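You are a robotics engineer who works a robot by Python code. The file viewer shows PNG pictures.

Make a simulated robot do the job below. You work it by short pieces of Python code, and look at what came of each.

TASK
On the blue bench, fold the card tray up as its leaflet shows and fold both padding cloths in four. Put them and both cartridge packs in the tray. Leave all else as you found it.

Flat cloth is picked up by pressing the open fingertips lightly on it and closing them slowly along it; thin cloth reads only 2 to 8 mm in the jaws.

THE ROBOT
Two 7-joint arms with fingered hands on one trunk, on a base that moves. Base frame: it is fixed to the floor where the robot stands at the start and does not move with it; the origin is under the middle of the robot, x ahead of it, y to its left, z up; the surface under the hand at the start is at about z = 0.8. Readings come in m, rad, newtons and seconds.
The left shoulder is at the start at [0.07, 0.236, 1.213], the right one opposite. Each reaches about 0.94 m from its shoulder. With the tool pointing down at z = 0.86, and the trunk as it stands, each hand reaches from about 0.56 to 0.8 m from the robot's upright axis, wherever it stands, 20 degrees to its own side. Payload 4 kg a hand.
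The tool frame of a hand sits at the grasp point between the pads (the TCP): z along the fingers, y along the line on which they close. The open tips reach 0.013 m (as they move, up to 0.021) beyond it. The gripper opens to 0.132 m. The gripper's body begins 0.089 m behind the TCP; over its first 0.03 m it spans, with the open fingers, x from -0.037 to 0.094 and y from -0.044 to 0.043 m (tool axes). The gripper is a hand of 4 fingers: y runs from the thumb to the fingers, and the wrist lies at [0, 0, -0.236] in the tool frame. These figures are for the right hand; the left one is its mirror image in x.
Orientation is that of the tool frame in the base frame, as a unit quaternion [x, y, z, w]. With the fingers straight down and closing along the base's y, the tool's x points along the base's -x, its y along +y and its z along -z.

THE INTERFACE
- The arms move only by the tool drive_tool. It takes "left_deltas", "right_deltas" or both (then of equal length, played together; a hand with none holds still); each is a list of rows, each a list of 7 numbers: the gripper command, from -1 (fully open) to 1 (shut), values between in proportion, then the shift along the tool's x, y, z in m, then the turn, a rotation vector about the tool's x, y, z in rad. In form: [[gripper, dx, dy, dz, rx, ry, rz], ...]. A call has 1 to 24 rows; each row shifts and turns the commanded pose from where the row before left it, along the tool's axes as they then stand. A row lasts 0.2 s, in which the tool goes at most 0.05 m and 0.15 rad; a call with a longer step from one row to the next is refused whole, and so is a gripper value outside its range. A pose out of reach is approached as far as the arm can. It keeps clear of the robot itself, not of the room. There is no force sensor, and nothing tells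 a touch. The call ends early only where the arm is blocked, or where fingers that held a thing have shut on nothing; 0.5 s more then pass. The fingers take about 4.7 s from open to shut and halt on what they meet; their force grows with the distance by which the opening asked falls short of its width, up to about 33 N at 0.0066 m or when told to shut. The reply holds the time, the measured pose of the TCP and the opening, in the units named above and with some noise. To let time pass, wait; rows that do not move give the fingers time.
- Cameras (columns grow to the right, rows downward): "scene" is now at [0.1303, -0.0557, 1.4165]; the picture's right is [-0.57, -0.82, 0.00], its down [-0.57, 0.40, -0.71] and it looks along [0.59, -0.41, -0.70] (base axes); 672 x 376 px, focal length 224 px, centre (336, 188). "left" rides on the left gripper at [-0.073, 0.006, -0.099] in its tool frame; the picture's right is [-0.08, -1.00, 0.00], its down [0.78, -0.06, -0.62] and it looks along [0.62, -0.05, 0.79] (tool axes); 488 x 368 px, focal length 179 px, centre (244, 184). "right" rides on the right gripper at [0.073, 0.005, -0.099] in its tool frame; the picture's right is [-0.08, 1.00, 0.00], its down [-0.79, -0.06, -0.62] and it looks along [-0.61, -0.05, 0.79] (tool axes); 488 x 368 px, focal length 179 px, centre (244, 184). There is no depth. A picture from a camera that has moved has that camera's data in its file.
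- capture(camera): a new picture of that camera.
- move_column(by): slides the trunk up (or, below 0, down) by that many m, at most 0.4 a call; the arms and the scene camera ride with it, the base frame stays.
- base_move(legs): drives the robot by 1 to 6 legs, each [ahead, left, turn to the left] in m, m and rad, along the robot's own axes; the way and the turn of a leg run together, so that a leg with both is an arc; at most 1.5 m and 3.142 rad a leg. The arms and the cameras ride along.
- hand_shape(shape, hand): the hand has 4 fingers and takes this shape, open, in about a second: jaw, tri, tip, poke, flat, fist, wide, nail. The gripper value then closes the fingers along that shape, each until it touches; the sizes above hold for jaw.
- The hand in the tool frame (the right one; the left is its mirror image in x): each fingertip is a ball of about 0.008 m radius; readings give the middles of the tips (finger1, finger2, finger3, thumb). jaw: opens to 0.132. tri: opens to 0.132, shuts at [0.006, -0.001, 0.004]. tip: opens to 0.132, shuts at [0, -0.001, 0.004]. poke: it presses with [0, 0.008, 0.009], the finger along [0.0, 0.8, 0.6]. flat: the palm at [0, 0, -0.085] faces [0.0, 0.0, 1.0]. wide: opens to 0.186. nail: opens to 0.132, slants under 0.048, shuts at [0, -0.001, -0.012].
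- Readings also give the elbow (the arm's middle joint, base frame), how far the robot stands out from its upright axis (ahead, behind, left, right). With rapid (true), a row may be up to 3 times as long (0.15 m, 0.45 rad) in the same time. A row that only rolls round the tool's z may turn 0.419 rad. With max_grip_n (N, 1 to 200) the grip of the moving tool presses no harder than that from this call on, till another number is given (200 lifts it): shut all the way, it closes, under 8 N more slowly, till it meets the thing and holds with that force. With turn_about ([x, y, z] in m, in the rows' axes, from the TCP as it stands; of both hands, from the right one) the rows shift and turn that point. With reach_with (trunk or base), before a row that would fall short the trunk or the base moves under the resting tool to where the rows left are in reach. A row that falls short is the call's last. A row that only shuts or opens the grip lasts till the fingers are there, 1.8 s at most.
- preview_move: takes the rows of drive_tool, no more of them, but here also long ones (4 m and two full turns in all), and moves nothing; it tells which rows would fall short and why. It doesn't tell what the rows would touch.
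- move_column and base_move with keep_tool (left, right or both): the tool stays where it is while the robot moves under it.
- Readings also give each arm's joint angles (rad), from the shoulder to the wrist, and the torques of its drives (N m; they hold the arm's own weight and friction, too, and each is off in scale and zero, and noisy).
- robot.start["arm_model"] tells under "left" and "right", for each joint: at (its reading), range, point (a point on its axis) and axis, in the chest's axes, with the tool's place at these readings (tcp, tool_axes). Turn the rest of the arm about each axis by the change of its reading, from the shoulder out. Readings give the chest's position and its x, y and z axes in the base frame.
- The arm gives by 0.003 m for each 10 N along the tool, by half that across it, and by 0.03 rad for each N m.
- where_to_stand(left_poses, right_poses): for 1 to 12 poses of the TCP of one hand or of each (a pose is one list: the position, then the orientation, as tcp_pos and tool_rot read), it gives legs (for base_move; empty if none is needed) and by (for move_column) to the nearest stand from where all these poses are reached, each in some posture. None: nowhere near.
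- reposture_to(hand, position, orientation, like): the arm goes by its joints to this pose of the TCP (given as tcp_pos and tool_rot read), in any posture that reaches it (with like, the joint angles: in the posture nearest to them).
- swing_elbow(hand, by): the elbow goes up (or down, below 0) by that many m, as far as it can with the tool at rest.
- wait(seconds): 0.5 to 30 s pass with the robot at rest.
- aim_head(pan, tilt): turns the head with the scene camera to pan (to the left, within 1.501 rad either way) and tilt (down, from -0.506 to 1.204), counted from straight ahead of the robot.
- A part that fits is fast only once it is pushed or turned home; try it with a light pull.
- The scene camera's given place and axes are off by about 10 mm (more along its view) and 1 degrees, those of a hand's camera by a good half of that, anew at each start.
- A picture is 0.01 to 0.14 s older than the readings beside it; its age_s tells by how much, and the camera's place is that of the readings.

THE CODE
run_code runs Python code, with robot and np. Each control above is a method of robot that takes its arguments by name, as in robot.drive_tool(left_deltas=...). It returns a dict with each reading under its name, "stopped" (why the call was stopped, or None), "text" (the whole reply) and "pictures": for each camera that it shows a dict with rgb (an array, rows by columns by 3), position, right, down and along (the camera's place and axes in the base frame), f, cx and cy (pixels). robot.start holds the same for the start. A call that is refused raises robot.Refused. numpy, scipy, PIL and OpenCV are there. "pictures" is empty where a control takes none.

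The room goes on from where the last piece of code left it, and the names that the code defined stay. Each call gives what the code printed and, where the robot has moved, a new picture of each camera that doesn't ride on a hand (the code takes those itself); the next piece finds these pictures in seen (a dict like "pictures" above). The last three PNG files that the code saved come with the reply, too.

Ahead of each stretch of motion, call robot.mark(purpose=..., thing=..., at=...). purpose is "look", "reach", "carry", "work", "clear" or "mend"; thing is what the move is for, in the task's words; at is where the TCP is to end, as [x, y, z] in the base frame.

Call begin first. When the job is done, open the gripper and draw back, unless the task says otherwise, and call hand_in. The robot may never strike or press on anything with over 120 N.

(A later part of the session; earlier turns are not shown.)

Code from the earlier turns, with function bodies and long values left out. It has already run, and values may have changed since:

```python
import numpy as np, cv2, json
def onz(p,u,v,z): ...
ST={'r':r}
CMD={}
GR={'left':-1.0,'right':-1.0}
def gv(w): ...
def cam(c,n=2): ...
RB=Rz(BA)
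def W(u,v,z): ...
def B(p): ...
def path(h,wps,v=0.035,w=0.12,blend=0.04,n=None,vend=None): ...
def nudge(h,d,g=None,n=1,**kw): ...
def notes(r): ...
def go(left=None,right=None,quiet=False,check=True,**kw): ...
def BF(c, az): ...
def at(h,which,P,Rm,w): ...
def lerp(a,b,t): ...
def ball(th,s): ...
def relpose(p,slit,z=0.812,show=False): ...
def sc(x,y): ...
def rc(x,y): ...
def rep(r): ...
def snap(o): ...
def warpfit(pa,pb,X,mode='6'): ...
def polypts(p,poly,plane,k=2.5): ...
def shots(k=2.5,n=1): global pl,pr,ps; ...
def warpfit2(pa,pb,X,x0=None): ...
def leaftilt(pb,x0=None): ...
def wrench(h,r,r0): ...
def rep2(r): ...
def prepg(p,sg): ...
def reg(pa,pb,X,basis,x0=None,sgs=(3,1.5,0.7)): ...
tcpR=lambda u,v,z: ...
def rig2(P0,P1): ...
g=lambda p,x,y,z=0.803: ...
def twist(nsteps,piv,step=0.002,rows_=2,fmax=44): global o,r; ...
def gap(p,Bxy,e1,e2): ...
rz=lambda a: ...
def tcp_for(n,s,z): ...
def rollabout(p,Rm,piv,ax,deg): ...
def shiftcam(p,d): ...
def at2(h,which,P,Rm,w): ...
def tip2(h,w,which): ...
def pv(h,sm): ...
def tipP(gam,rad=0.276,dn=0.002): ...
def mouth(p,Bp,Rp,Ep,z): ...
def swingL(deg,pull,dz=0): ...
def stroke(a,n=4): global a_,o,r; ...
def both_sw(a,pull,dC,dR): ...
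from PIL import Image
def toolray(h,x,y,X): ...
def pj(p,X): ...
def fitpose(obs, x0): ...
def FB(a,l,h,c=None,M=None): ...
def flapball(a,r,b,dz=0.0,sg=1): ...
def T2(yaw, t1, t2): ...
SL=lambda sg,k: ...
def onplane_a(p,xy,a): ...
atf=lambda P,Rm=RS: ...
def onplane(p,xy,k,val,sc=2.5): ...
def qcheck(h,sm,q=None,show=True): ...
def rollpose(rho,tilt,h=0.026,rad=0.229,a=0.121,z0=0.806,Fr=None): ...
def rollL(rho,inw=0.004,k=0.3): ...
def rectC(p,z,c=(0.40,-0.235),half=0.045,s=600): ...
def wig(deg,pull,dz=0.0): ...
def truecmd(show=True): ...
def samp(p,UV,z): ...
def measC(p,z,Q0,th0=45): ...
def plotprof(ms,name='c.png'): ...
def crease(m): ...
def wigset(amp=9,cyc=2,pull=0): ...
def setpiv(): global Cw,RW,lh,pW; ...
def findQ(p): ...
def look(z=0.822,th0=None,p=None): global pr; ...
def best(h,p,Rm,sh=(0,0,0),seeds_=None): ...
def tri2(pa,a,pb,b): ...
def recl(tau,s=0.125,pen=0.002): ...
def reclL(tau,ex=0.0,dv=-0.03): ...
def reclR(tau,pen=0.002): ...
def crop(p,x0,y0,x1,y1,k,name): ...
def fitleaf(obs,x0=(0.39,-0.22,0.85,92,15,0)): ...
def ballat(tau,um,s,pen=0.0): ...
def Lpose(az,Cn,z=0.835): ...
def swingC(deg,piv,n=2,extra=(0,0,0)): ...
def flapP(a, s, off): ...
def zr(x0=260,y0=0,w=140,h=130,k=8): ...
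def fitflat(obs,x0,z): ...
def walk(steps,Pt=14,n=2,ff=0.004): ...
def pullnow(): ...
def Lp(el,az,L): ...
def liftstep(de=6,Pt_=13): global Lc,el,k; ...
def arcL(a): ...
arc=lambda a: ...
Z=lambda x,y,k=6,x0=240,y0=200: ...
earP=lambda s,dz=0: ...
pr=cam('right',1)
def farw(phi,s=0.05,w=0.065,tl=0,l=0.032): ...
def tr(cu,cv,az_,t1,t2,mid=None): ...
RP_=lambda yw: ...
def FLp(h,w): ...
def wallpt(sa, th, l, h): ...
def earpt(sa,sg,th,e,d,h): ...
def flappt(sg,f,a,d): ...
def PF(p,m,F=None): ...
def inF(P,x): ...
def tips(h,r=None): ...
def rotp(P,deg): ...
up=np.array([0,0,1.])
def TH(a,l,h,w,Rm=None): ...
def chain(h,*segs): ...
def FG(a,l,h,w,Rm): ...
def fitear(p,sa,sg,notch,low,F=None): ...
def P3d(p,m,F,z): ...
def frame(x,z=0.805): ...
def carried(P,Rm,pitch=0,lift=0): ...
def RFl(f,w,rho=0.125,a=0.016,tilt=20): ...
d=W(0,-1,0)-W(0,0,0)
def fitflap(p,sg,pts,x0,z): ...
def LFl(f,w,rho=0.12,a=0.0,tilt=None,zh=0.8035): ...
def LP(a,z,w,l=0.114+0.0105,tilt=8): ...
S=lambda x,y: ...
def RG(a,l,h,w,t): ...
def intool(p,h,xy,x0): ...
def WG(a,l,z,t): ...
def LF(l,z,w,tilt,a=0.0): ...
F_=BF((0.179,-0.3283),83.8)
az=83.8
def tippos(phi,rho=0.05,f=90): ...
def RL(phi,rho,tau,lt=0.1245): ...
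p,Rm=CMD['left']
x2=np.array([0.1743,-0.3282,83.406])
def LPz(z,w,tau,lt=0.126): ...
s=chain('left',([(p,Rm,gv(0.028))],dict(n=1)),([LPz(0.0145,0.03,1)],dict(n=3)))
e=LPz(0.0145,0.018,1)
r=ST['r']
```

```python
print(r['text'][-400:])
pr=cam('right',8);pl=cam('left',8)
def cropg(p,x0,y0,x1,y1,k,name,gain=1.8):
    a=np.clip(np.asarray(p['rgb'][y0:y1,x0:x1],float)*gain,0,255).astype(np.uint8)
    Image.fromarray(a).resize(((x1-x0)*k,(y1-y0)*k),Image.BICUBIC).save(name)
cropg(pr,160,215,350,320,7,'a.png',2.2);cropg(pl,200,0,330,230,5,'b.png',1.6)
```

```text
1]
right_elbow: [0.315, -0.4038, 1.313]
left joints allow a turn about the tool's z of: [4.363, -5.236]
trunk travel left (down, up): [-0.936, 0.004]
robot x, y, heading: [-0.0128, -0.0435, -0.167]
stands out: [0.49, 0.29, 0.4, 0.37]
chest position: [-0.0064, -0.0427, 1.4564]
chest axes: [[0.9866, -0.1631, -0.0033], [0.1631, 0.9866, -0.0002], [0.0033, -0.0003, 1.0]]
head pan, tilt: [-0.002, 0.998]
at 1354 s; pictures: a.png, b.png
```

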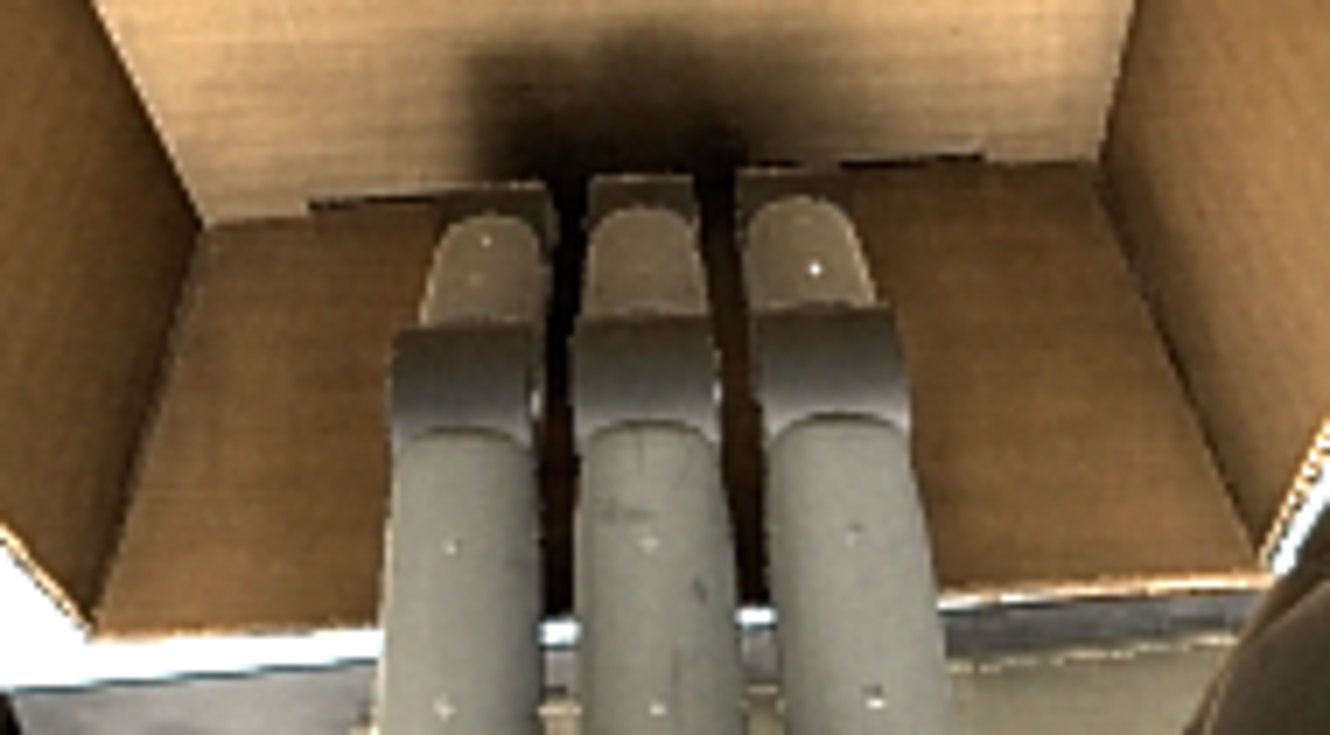

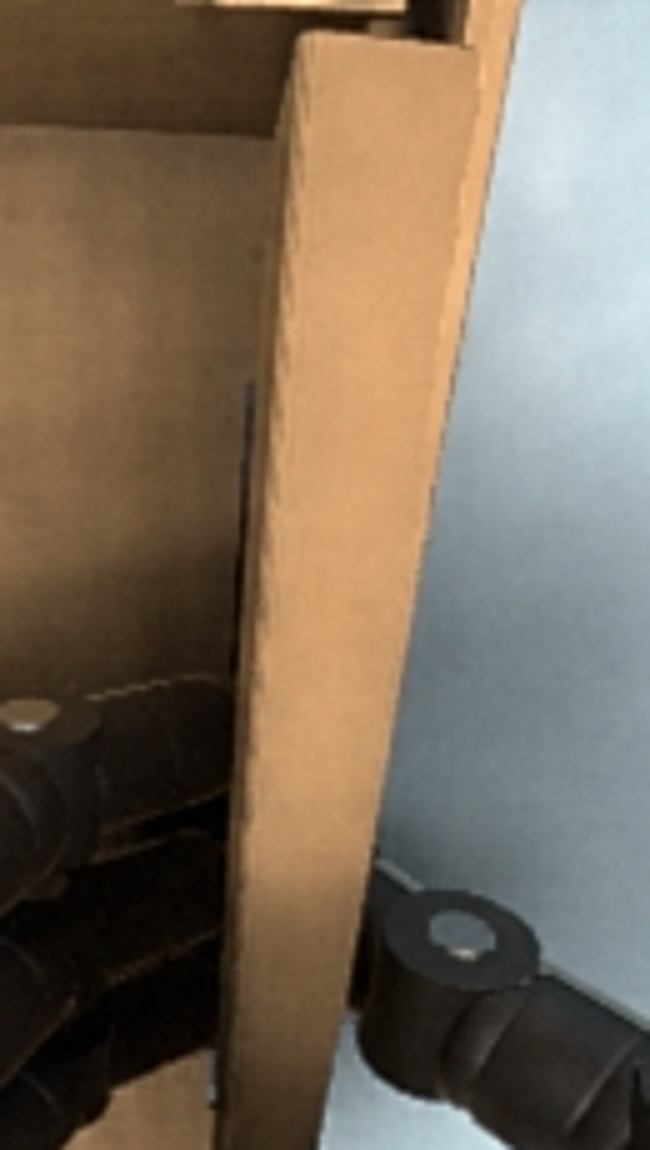

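```python
p,Rm=CMD['left']
try:
    r=go(left=[(p-0.002*up,Rm,1.0),(p-0.004*up,Rm,1.0)],quiet=True);rep(r)
    r=go(left=[(p-0.002*up,Rm,gv(0.02)),(p,Rm,gv(0.034)),(p,Rm,gv(0.04))],quiet=True)
except RuntimeError as ex: print(ex)
r=ST['r'];rep(r);shots();print(r['right_gripper_width'],r['left_gripper_width'],np.round(r['left_fingertips'],4),notes(r))
```

```text
l at [ 0.191  -0.2203  0.8197] err [0.4 1.  1.4] F [-2.5  1.3  7.4] tip 5.9 | r at [ 0.1668 -0.3503  0.8426] err [-0.2 -1.4  1.4] F [ -2.7  -2.6 -11.8] tip 97.6 |  None
l at [ 0.191  -0.2216  0.8223] err [ 0.4 -0.3 -0. ] F [-2.3 -3.6  0.6] tip 21.5 | r at [ 0.1665 -0.35    0.8427] err [-0.5 -1.1  1.5] F [ -3.7  -1.2 -13.9] tip 97.6 |  None
0.1825 0.0398 [[-0.0228  0.0278  0.0048]
 [ 0.0001  0.028   0.005 ]
 [ 0.0233  0.0283  0.0051]
 [ 0.0007 -0.0291  0.0031]] ["left joints allow a turn about the tool's z of: [4.363, -5.236]"]
at 1357 s; pictures: scene, r.png, l.png
```

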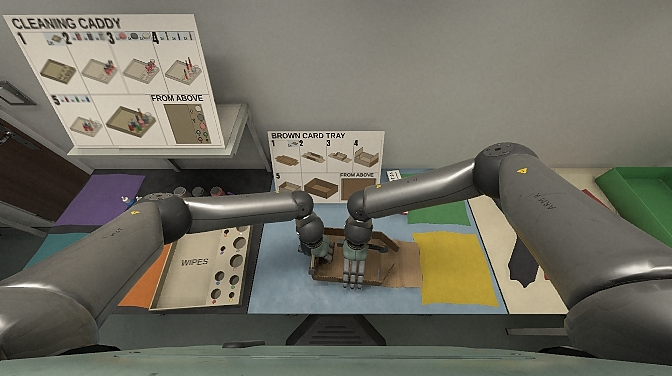

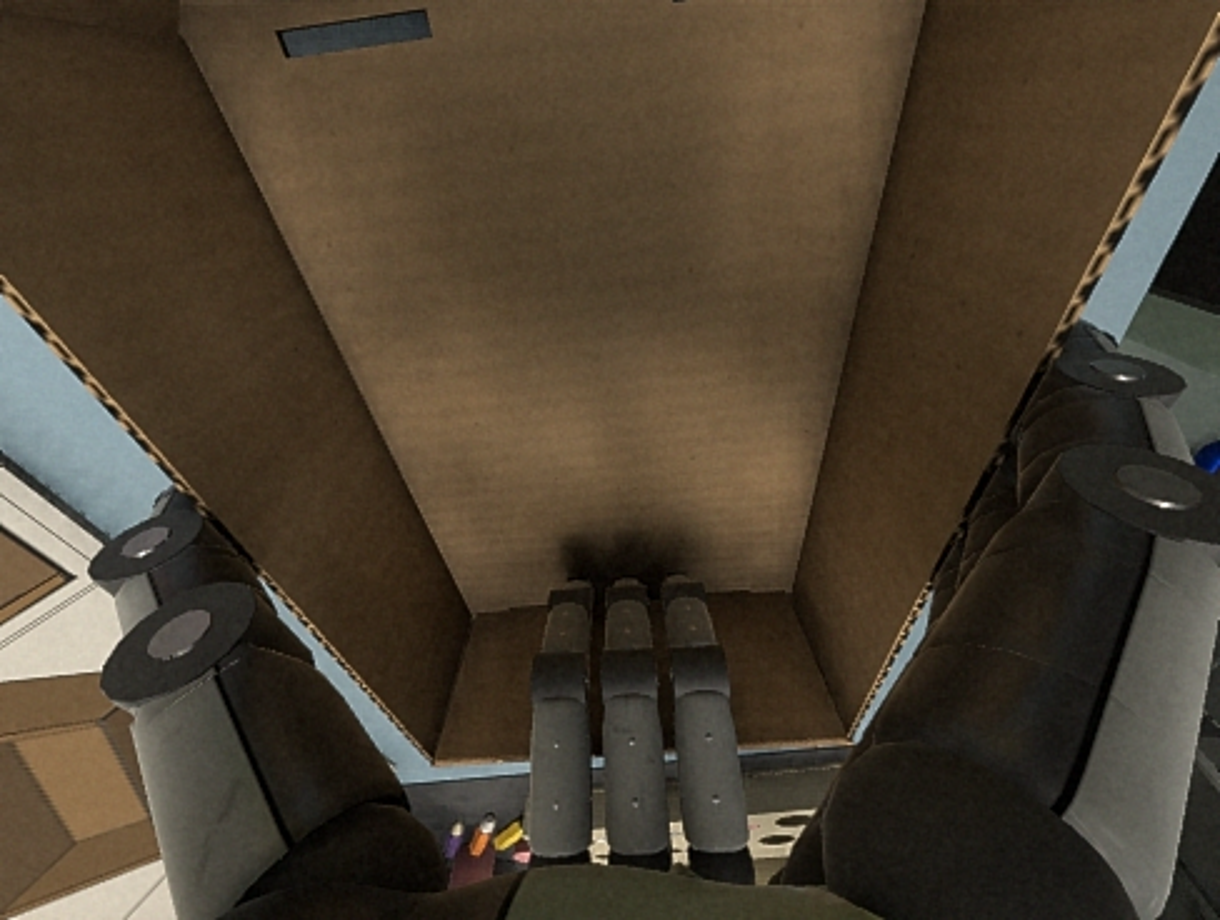

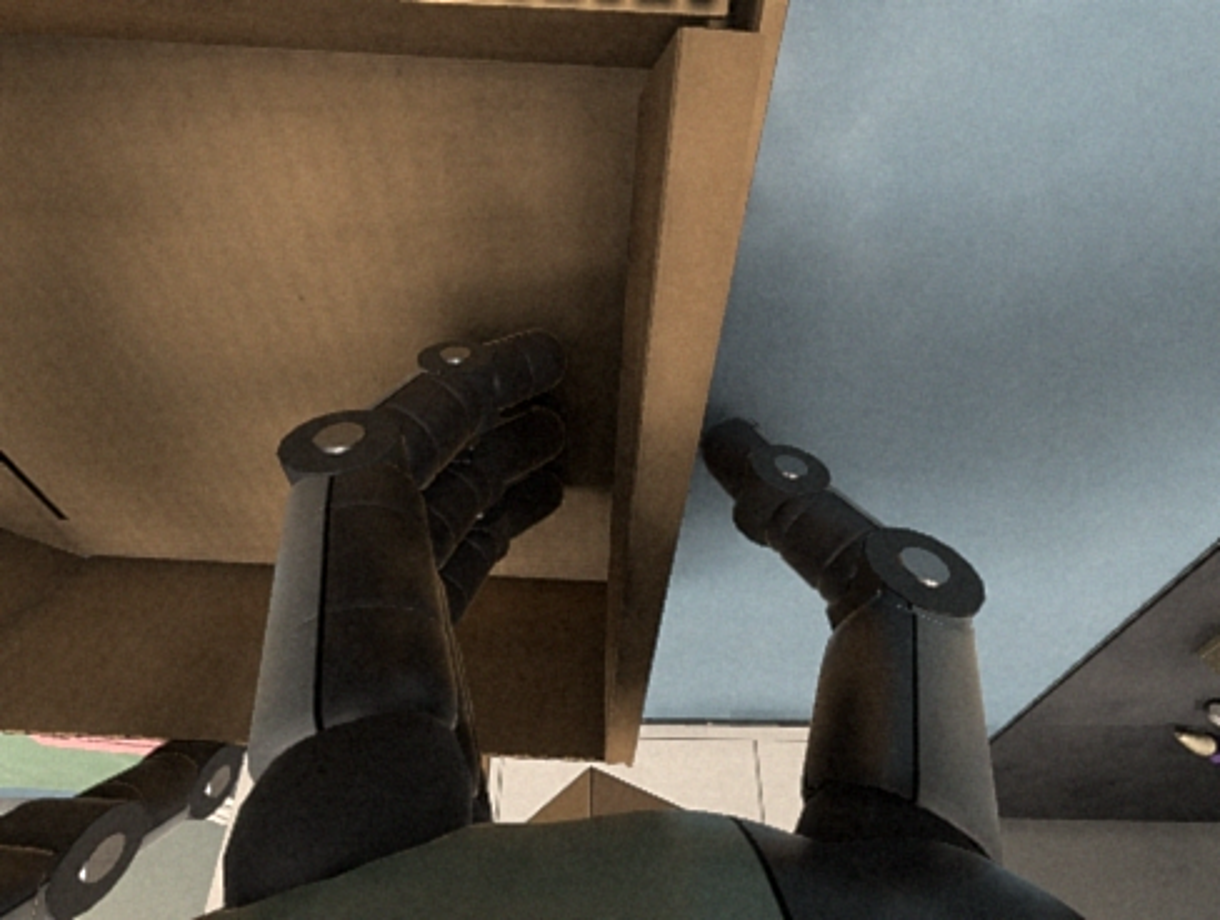

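```python
xl=np.array([0.179,-0.3283,83.8])
e1=inF(onz(pl,648/2.5,380/2.5,0.875),xl);e2=inF(onz(pl,703/2.5,380/2.5,0.875),xl);print(e1,e2)
ls=(e1[1]+e2[1])/2
p,Rm=CMD['left']
s=chain('left',([(p+0.06*up,Rm,gv(0.04)),LF(0.09,0.092,0.04,8),LF(ls,0.092,0.04,8)],dict(v=0.025,blend=0.01)),([LF(ls,0.078,0.04,8)],dict(n=2)))
robot.mark(purpose='work',thing='card tray: press the left wall top down',at=list(s[-1][0]))
r=go(left=s,quiet=True);rep(r);print([inF(t,xl).tolist() for t in tips('left')]);shots()
```

```text
[-0.051   0.1048  0.069 ] [-0.0515  0.1111  0.069 ]
l at [ 0.1936 -0.1931  0.8838] err [-0.1 -0.4  1.2] F [-2.7 -4.9  1.3] tip 21.5 | r at [ 0.1665 -0.3492  0.8428] err [-0.5 -0.3  1.6] F [ -3.5  -0.7 -11.5] tip 97.6 |  None
[[-0.0228, 0.1077, 0.077], [0.0001, 0.1075, 0.0768], [0.0233, 0.1073, 0.0768], [0.0, 0.1642, 0.07]]
at 1359 s; pictures: scene, r.png, l.png
```

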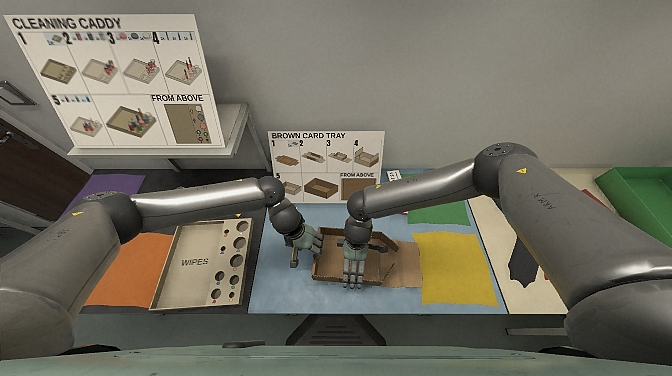

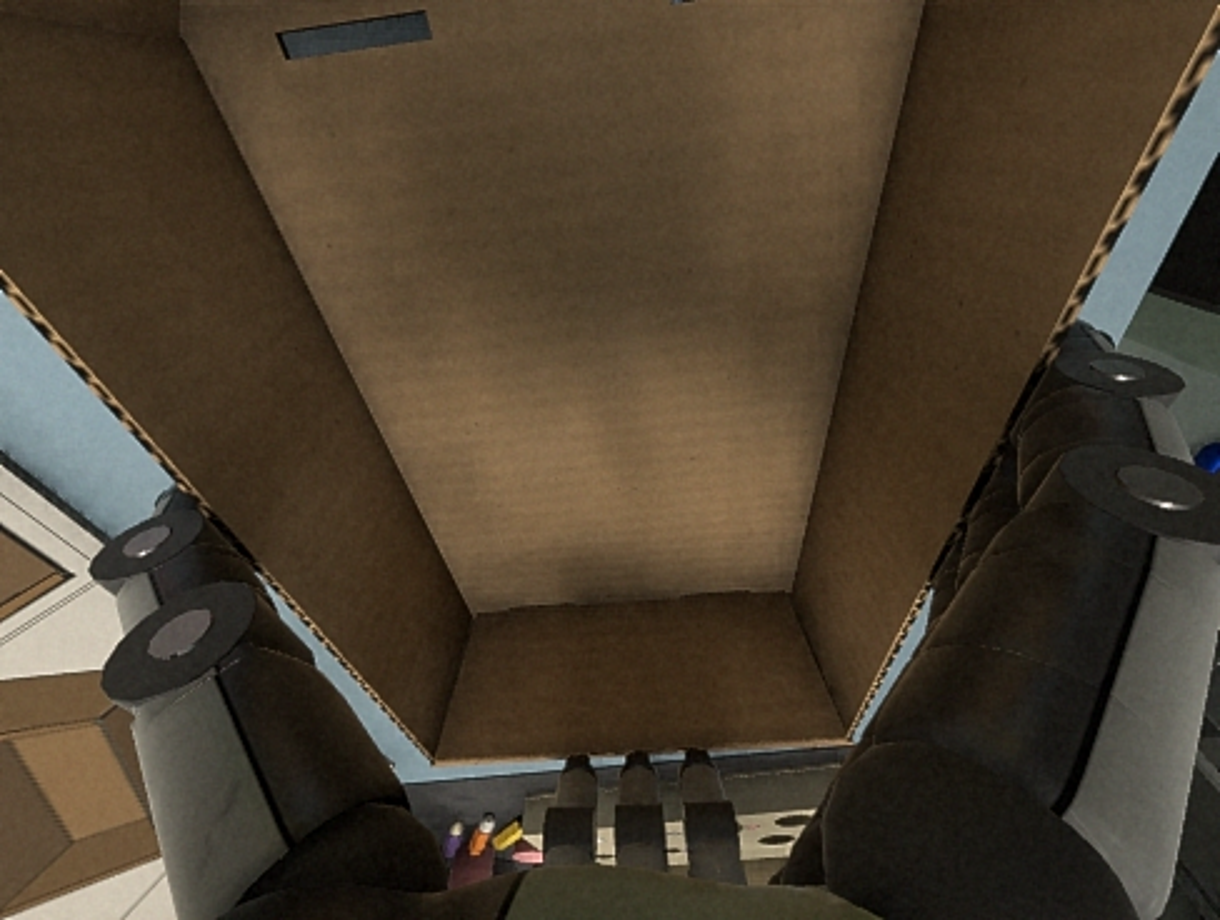

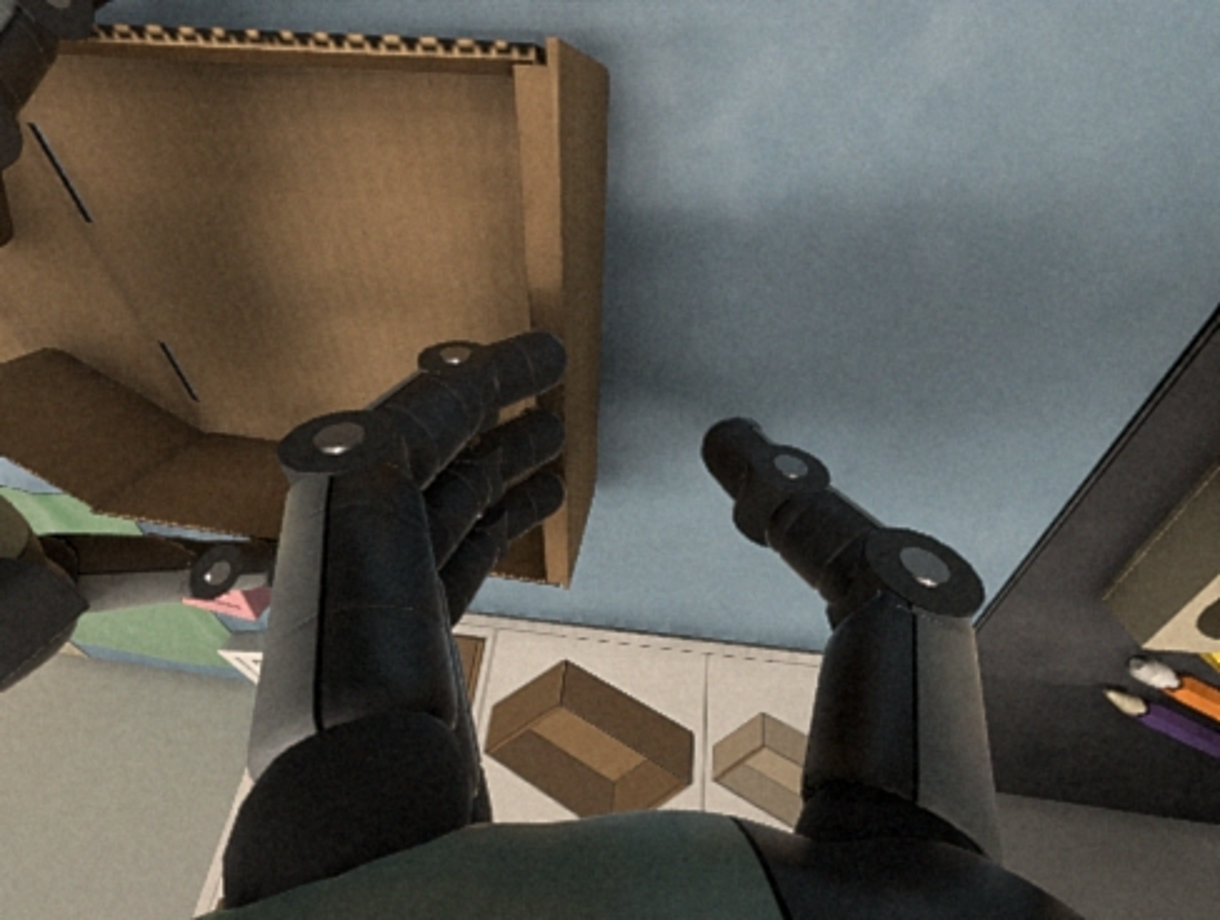

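```python
r=nudge('left',(0,0.001,-0.007),n=2);rep(r);print([inF(t,xl).tolist() for t in tips('left')])
r=nudge('left',(0,0,-0.006),n=2);rep(r);print([inF(t,xl).tolist() for t in tips('left')])
pr=cam('right',6);cropg(pr,160,215,350,320,7,'a.png',2.2)
```

```text
l at [ 0.1937 -0.1936  0.8822] err [-0.  -1.9  6.6] F [-4.4 -5.7 11.7] tip 22.0 | r at [ 0.1663 -0.3491  0.8426] err [-0.7 -0.3  1.4] F [ -2.8  -0.2 -13.7] tip 97.6 |  None
[[-0.0234, 0.1068, 0.0761], [0.0002, 0.107, 0.0756], [0.0234, 0.1068, 0.0757], [0.0003, 0.1636, 0.068]]
l at [ 0.1938 -0.1937  0.8814] err [ 0.1 -2.  11.8] F [-6.7 -5.2 23.2] tip 22.0 | r at [ 0.1658 -0.3492  0.8427] err [-1.2 -0.4  1.5] F [ -2.5  -0.5 -13.6] tip 97.6 |  None
[[-0.0234, 0.1068, 0.0756], [0.0002, 0.107, 0.0752], [0.0234, 0.1066, 0.0754], [0.0005, 0.1634, 0.0668]]
at 1361 s; pictures: scene, a.png
```

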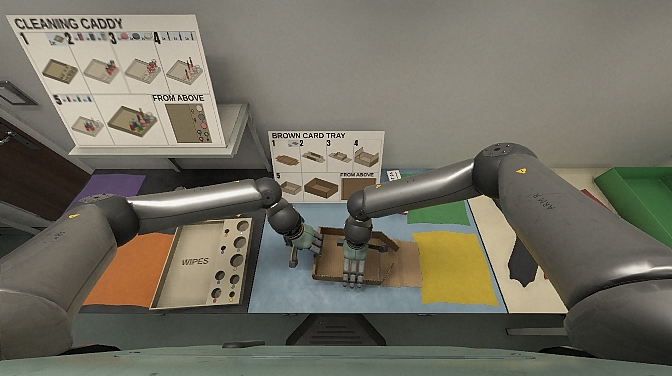

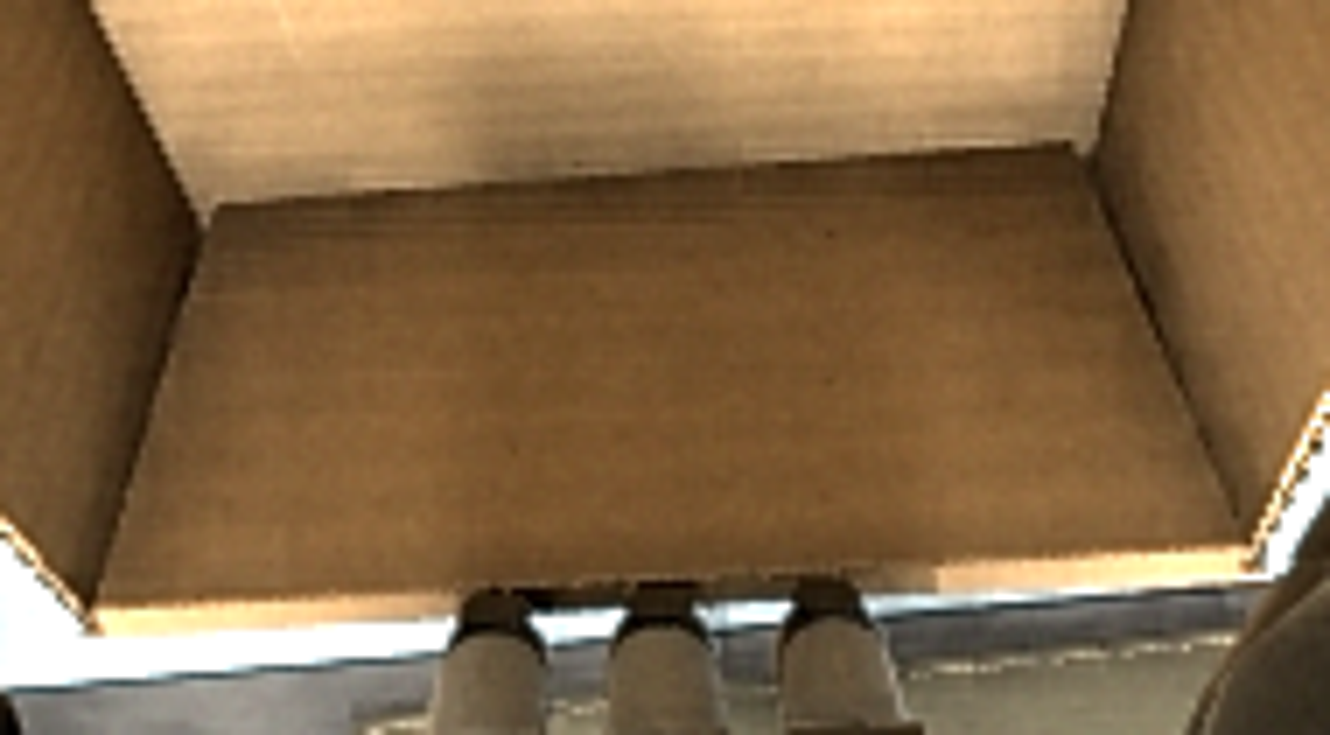

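```python
p,Rm=CMD['left']
robot.mark(purpose='clear',thing='card tray: left wall',at=list(p+0.06*up))
r=go(left=path('left',[(p+0.06*up,Rm,gv(0.06))],n=5),quiet=True);rep(r)
pr=cam('right',6);cropg(pr,160,215,350,320,7,'a.png',2.2)
```

```text
l at [ 0.194  -0.1917  0.9294] err [ 0.2  0.1 -0.2] F [-2.5 -4.7 -3.4] tip 32.3 | r at [ 0.1669 -0.349   0.8429] err [-0.1 -0.2  1.7] F [ -3.3   0.  -13.2] tip 98.3 |  None
at 1362 s; pictures: scene, a.png
```

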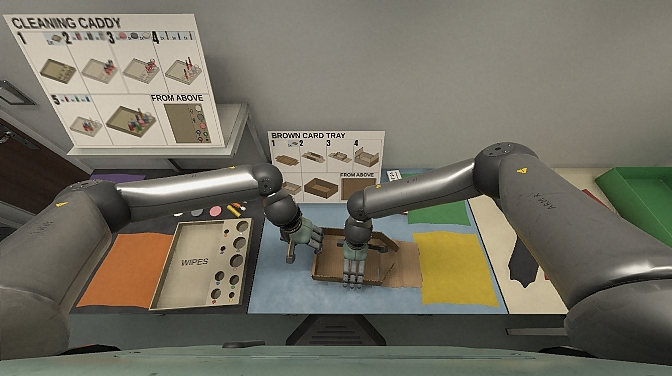

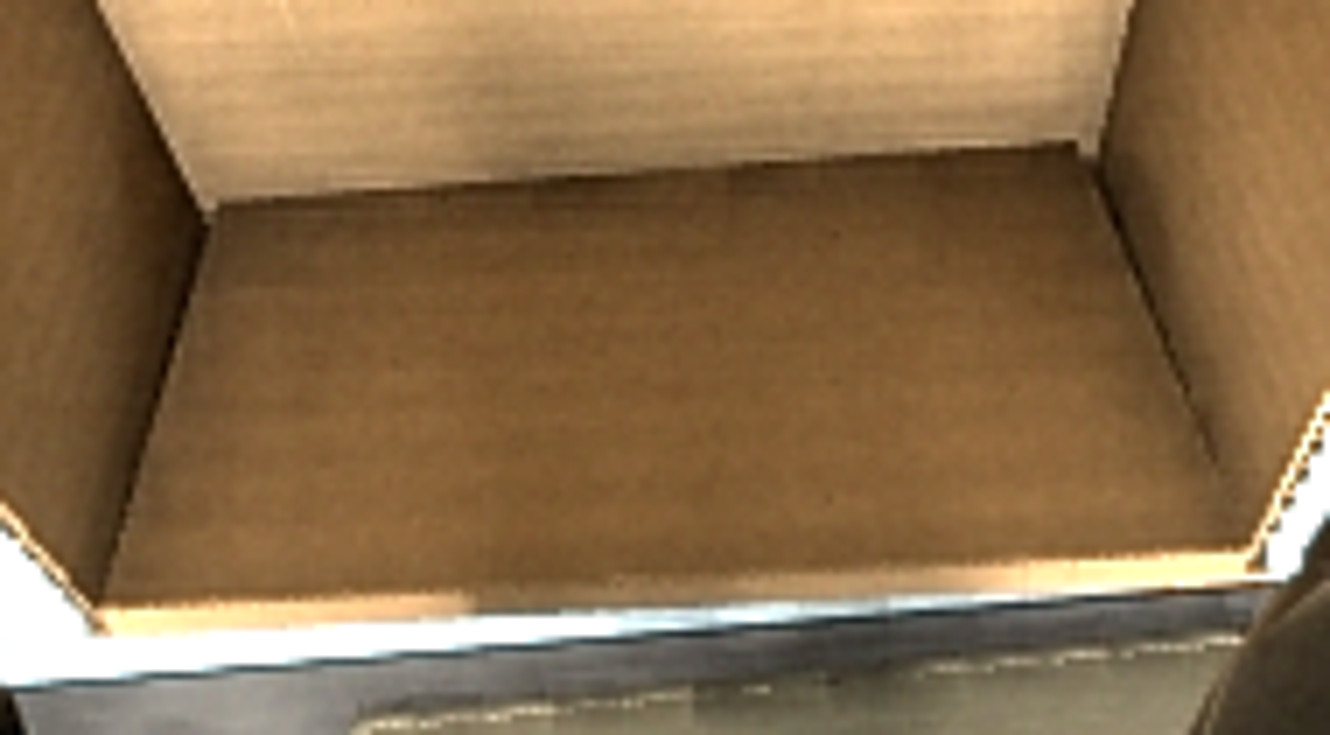

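```python
o0,A0=frame(np.array([0.1735,-0.3295,83.4]));o1,A1=frame(np.array([0.195,-0.26,90.]))
p,Rm=CMD['right'];P1,R1=carried(p,Rm);P1=P1+0.001*up
pl_,Rl=CMD['left']
sL=path('left',[(W(0.2,-0.10,0.95),T2(-90,14,0),gv(0.11))],n=10)
sR=path('right',[(P1,R1,GR['right'])],n=9)
robot.mark(purpose='carry',thing='card tray: clear of the cloth',at=list(P1))
r=go(left=sL,right=[(p,Rm,GR['right'])]+sR,quiet=True);rep(r)
robot.mark(purpose='clear',thing='card tray',at=list(P1+0.07*up))
r=go(right=chain('right',([(P1+0.004*up,R1,-1.0)],dict(n=2)),([(P1+0.07*up+0.03*d,R1,-1.0)],dict(n=5))),quiet=True)
r=robot.hand_shape(shape='jaw',hand='right');ST['r']=r;GR['right']=-1.0;rep(r);shots()
```

```text
l at [ 0.2  -0.1   0.95] err [-0.  0.  0.] F [-0.9 -8.4 -8.2] tip 57.1 | r at [ 0.1902 -0.2793  0.8429] err [-0.6  0.7  0.7] F [ -2.7  -0.1 -18.5] tip 96.5 |  None
l at [ 0.2001 -0.1001  0.9499] err [ 0.1 -0.1 -0.1] F [-0.9 -8.2 -7.5] tip 57.1 | r at [ 0.1903 -0.3093  0.9127] err [-0.4  0.7  0.5] F [ -3.1   0.3 -18.5] tip 74.9 |  None
at 1368 s; pictures: scene, r.png, l.png
```

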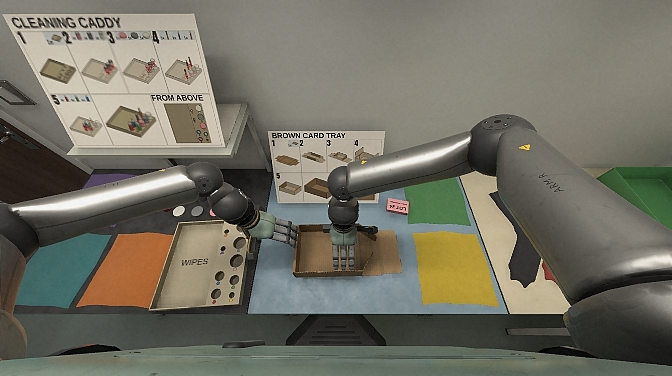

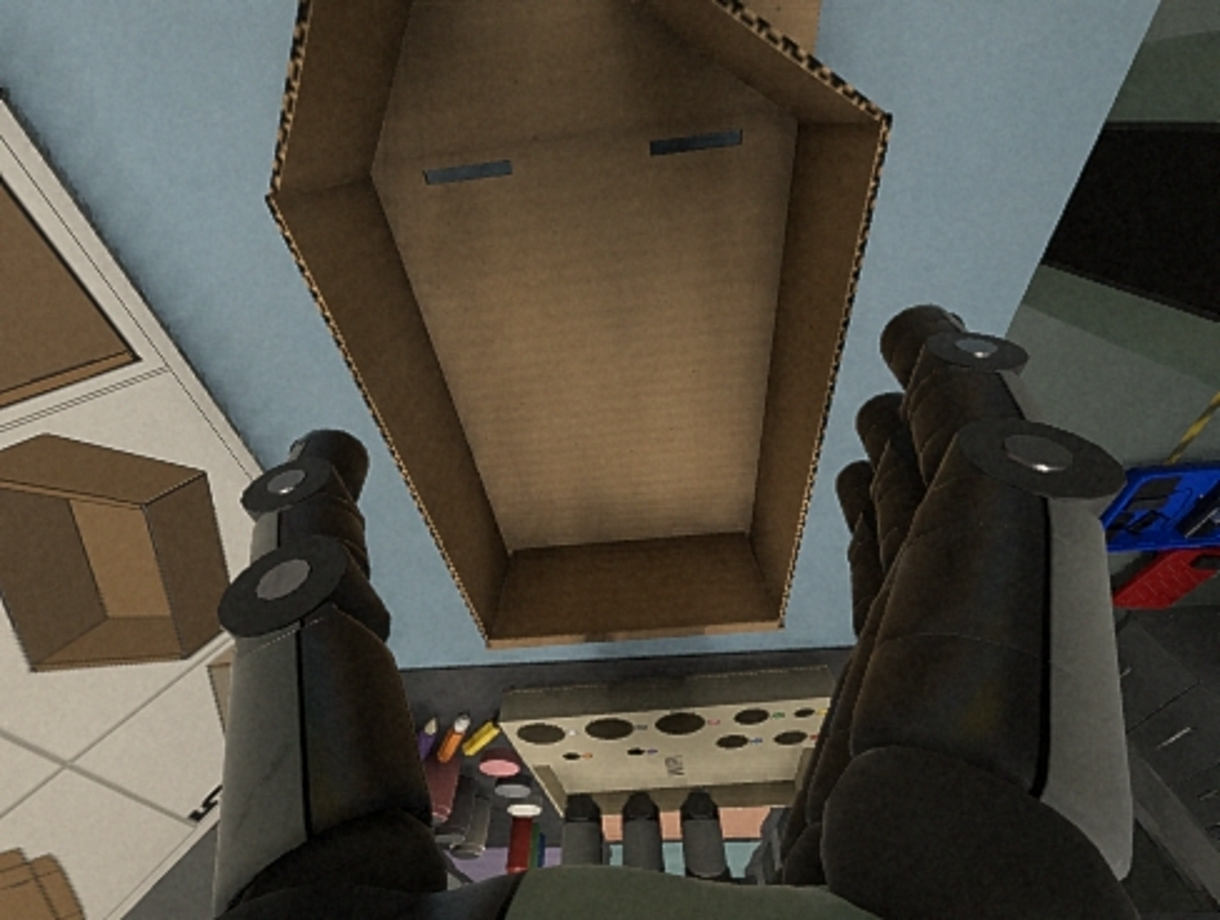

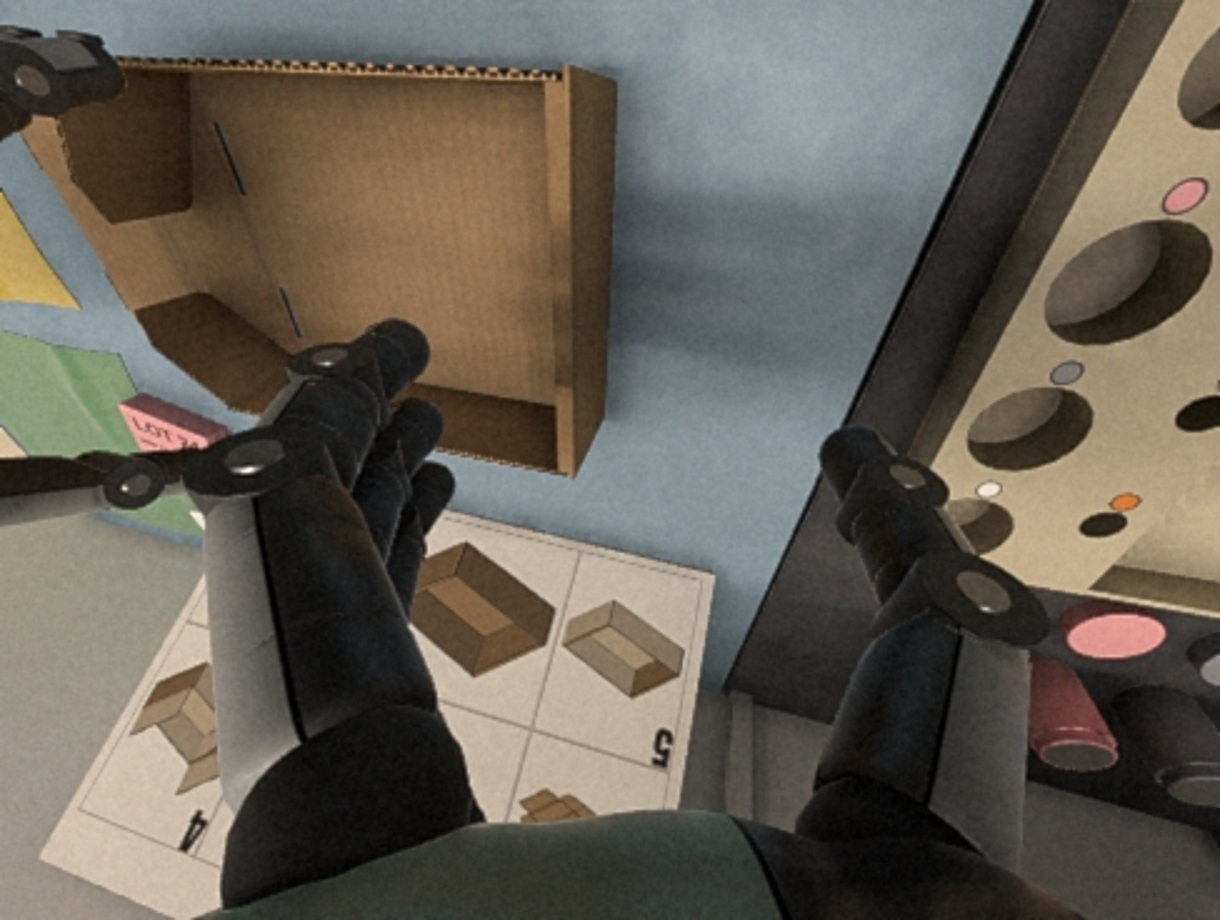

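```python
obs2=[(pr,2.5,(425,178),SL(-1,0)),(pr,2.5,(511,166),SL(-1,1)),(pr,2.5,(650,149),SL(-1,2)),(pr,2.5,(742,136),SL(-1,3)),(pr,2.5,(513,550),(0.081,0.1055,0)),(pr,2.5,(748,532),(-0.081,0.1055,0))]
xr=fitflat(obs2,(0.19,-0.26,90),0.8025)
for xy,z in (((271,195),0.8665),((305,0),0.864),((888,120),0.8665),((720,0),0.864),((372,178),0.803),((410,0),0.803),((797,122),0.803),((640,0),0.803)): print(xy,inF(onz(pr,xy[0]/2.5,xy[1]/2.5,z),xr))
obs=[(pl,2.5,(243,194),SL(-1,2)),(pl,2.5,(217,123),SL(-1,3)),(pl,2.5,(283,289),SL(-1,1)),(pl,2.5,(299,337),SL(-1,0)),(pl,2.5,(616,80),(-0.0875,0.116,-0.002)),(pl,2.5,(604,420),(0.0875,0.116,-0.002))]
xl=fitflat(obs,(0.2,-0.26,90),0.805)
for xy,z in (((192,207),0.808),((208,294),0.808),((112,222),0.85),((136,311),0.85)): print(xy,inF(onz(pl,xy[0]/2.5,xy[1]/2.5,z),xl))
ps=cam('scene',2);crop(ps,250,170,450,310,6,'s.png')
```

```text
flat [ 0.1937 -0.2574 89.6555] rms 1.54
(271, 195) [ 0.0826 -0.1153  0.0605]
(305, 0) [ 0.0546 -0.1504  0.058 ]
(888, 120) [-0.0824 -0.1137  0.0605]
(720, 0) [-0.039  -0.1404  0.058 ]
(372, 178) [ 0.0815 -0.1117 -0.003 ]
(410, 0) [ 0.0482 -0.1571 -0.003 ]
(797, 122) [-0.0812 -0.1113 -0.003 ]
(640, 0) [-0.0255 -0.1492 -0.003 ]
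flat [ 0.2038 -0.2621 90.6768] rms 0.88
(192, 207) [-0.0173 -0.151   0.002 ]
(208, 294) [ 0.0389 -0.1739  0.002 ]
(112, 222) [-0.0152 -0.1568  0.044 ]
(136, 311) [ 0.0379 -0.181   0.044 ]
at 1368 s; pictures: s.png
```

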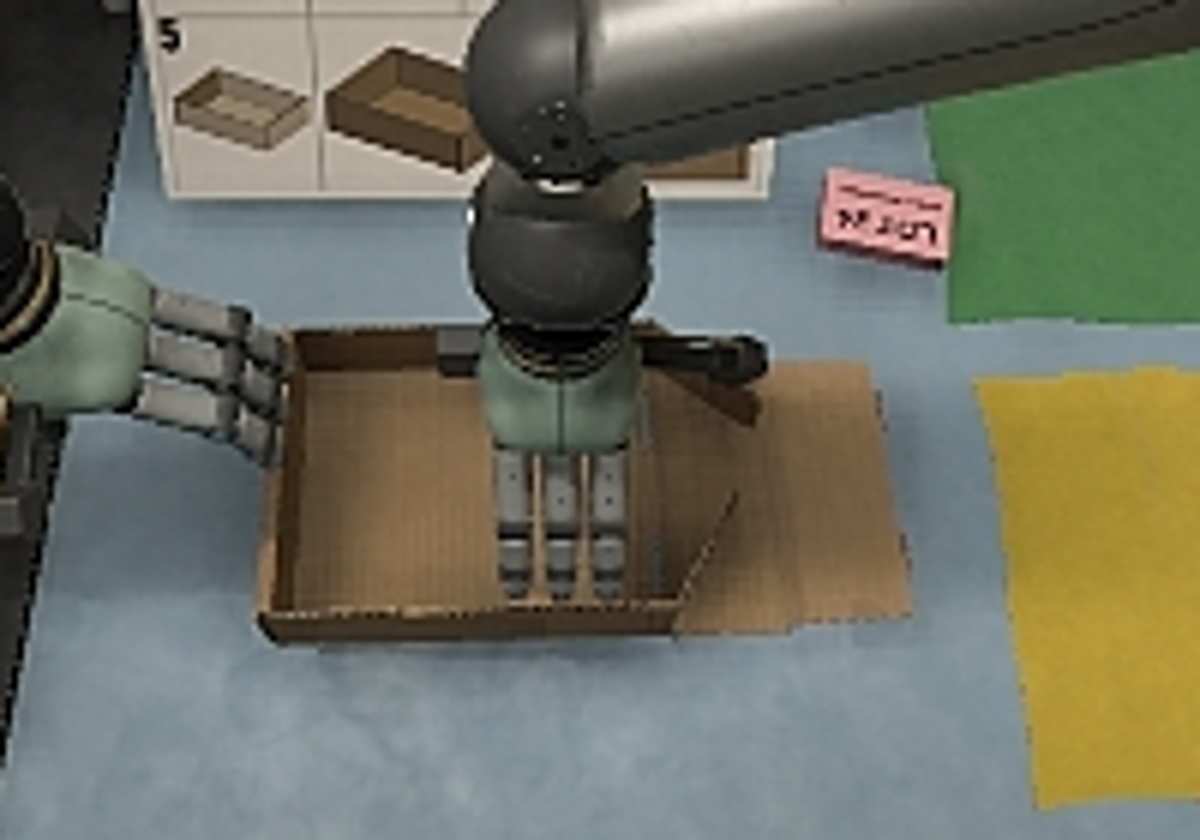

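```python
FR_=BF(xr[:2],xr[2]);xl=np.array([0.2025,-0.2605,90.4]);F_=BF(xl[:2],xl[2]);az=xl[2]
RU=T2(xr[2],40,0)
def TF(h,Pt,Pf):
    # pose with the thumb ball at Pt and the middle finger ball at Pf (jaw), x axis level
    y=np.array(Pf)-np.array(Pt);dd=np.linalg.norm(y);yb=RB.T@y/dd
    Rm=T2(np.degrees(np.arctan2(yb[1],yb[0])),np.degrees(np.arcsin(yb[2]))+np.degrees(0.001/dd),0)
    return at(h,'thumb',Pt,Rm,min(dd-0.0175,0.132))
Pt=lambda h:F_(0.005,-0.050,0.8125+h)
p,Rm=CMD['right']
sR=path('right',[(W(0.2,-0.42,0.93),T2(135,15,0),gv(0.08)),at('right','thumb',FR_(0,-0.312,0.875),RU,0.03),at('right','thumb',FR_(0,-0.312,0.832),RU,0.03)],v=0.035,w=0.13,blend=0.03)
e0=TF('left',Pt(0.075),F_(0.023,-0.194,0.8485+0.075));e1=TF('left',Pt(0.003),F_(0.023,-0.194,0.8485+0.003))
sL=[CMD['left']+(GR['left'],)]*5+path('left',[e0,e1],v=0.03,blend=0.02)
print(len(sR),len(sL),np.round(B(e1[0]),3),e1[2])
robot.mark(purpose='reach',thing='card tray: right ears and flap',at=list(e1[0]))
r=go(left=sL,right=sR,quiet=True);rep(r);shots();print([inF(t,xl).tolist() for t in tips('left')])
```

```text
22 19 [ 0.217 -0.382  0.838] -1.0
l at [ 0.218  -0.382   0.8373] err [ 0.7  0.  -0.7] F [-2.  -0.6 -0.9] tip 67.6 | r at [ 0.1915 -0.5543  0.8507] err [-0.4 -1.1 -0.1] F [-0.7  6.9 -8.7] tip 22.0 |  None
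[[0.0001, -0.1969, 0.0436], [0.0242, -0.1943, 0.0443], [0.0465, -0.1908, 0.0437], [0.006, -0.0497, 0.0098]]
at 1374 s; pictures: scene, r.png, l.png
```

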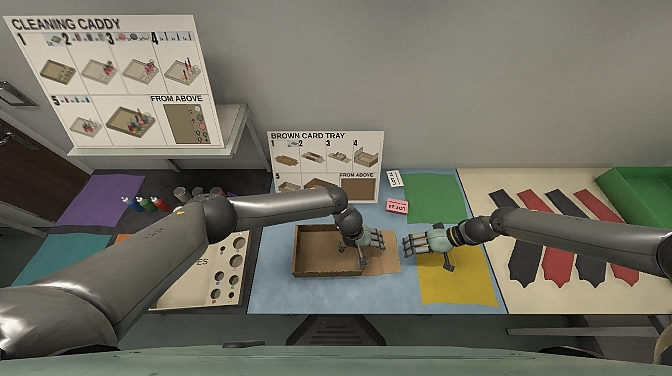

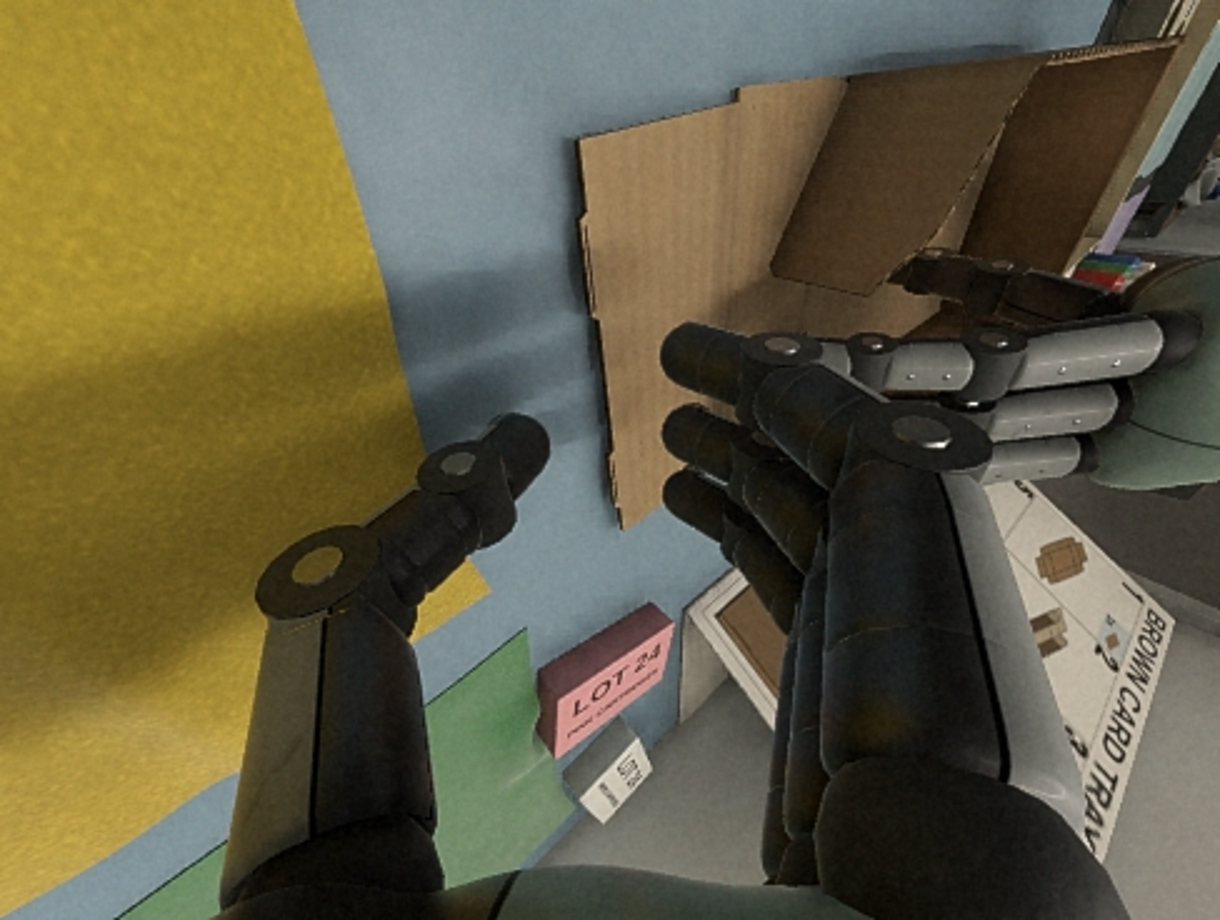

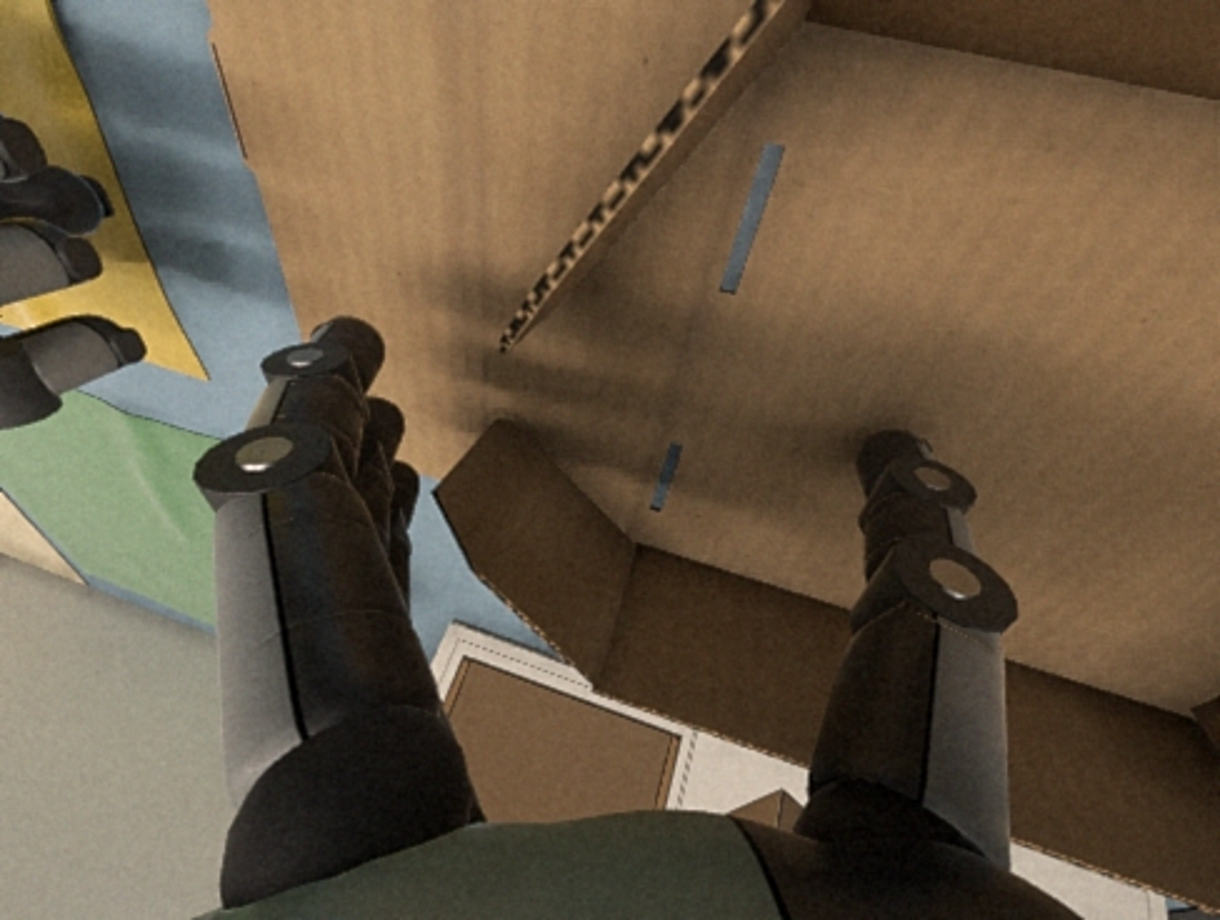

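```python
hz=-0.008
wps=[TF('left',Pt(hz),F_(0.023,-0.193,0.8465+hz)),TF('left',Pt(hz),F_(0.012,-0.175,0.8465+hz)),TF('left',Pt(hz),F_(0.002,-0.163,0.8465+hz)),TF('left',Pt(hz),F_(0.0,-0.143,0.8465+hz)),TF('left',Pt(hz),F_(0.0,-0.121,0.8455+hz))]
s=chain('left',([wps[0]],dict(n=2)),(wps[1:],dict(n=16,blend=0.003)))
robot.mark(purpose='work',thing='card tray: fold the right ears in',at=list(s[-1][0]))
try: r=go(left=s,quiet=True,max_grip_n=9)
except RuntimeError as ex: print(ex)
r=ST['r'];rep(r);shots();print(r['left_gripper_width'],0.066*(1-GR['left']),[inF(t,xl).tolist() for t in tips('left')])
```

```text
l at [ 0.2092 -0.3453  0.8302] err [ 3.5 -0.6  4.8] F [-1.3 -0.2  6.7] tip 32.9 | r at [ 0.1912 -0.5545  0.851 ] err [-0.7 -1.4  0.2] F [-0.5  6.9 -8.5] tip 22.0 |  None
0.0554 0.06095380806563823 [[-0.0189, -0.1213, 0.0354], [0.0046, -0.123, 0.0345], [0.0273, -0.1257, 0.0359], [0.0074, -0.0577, 0.0094]]
at 1378 s; pictures: scene, r.png, l.png
```

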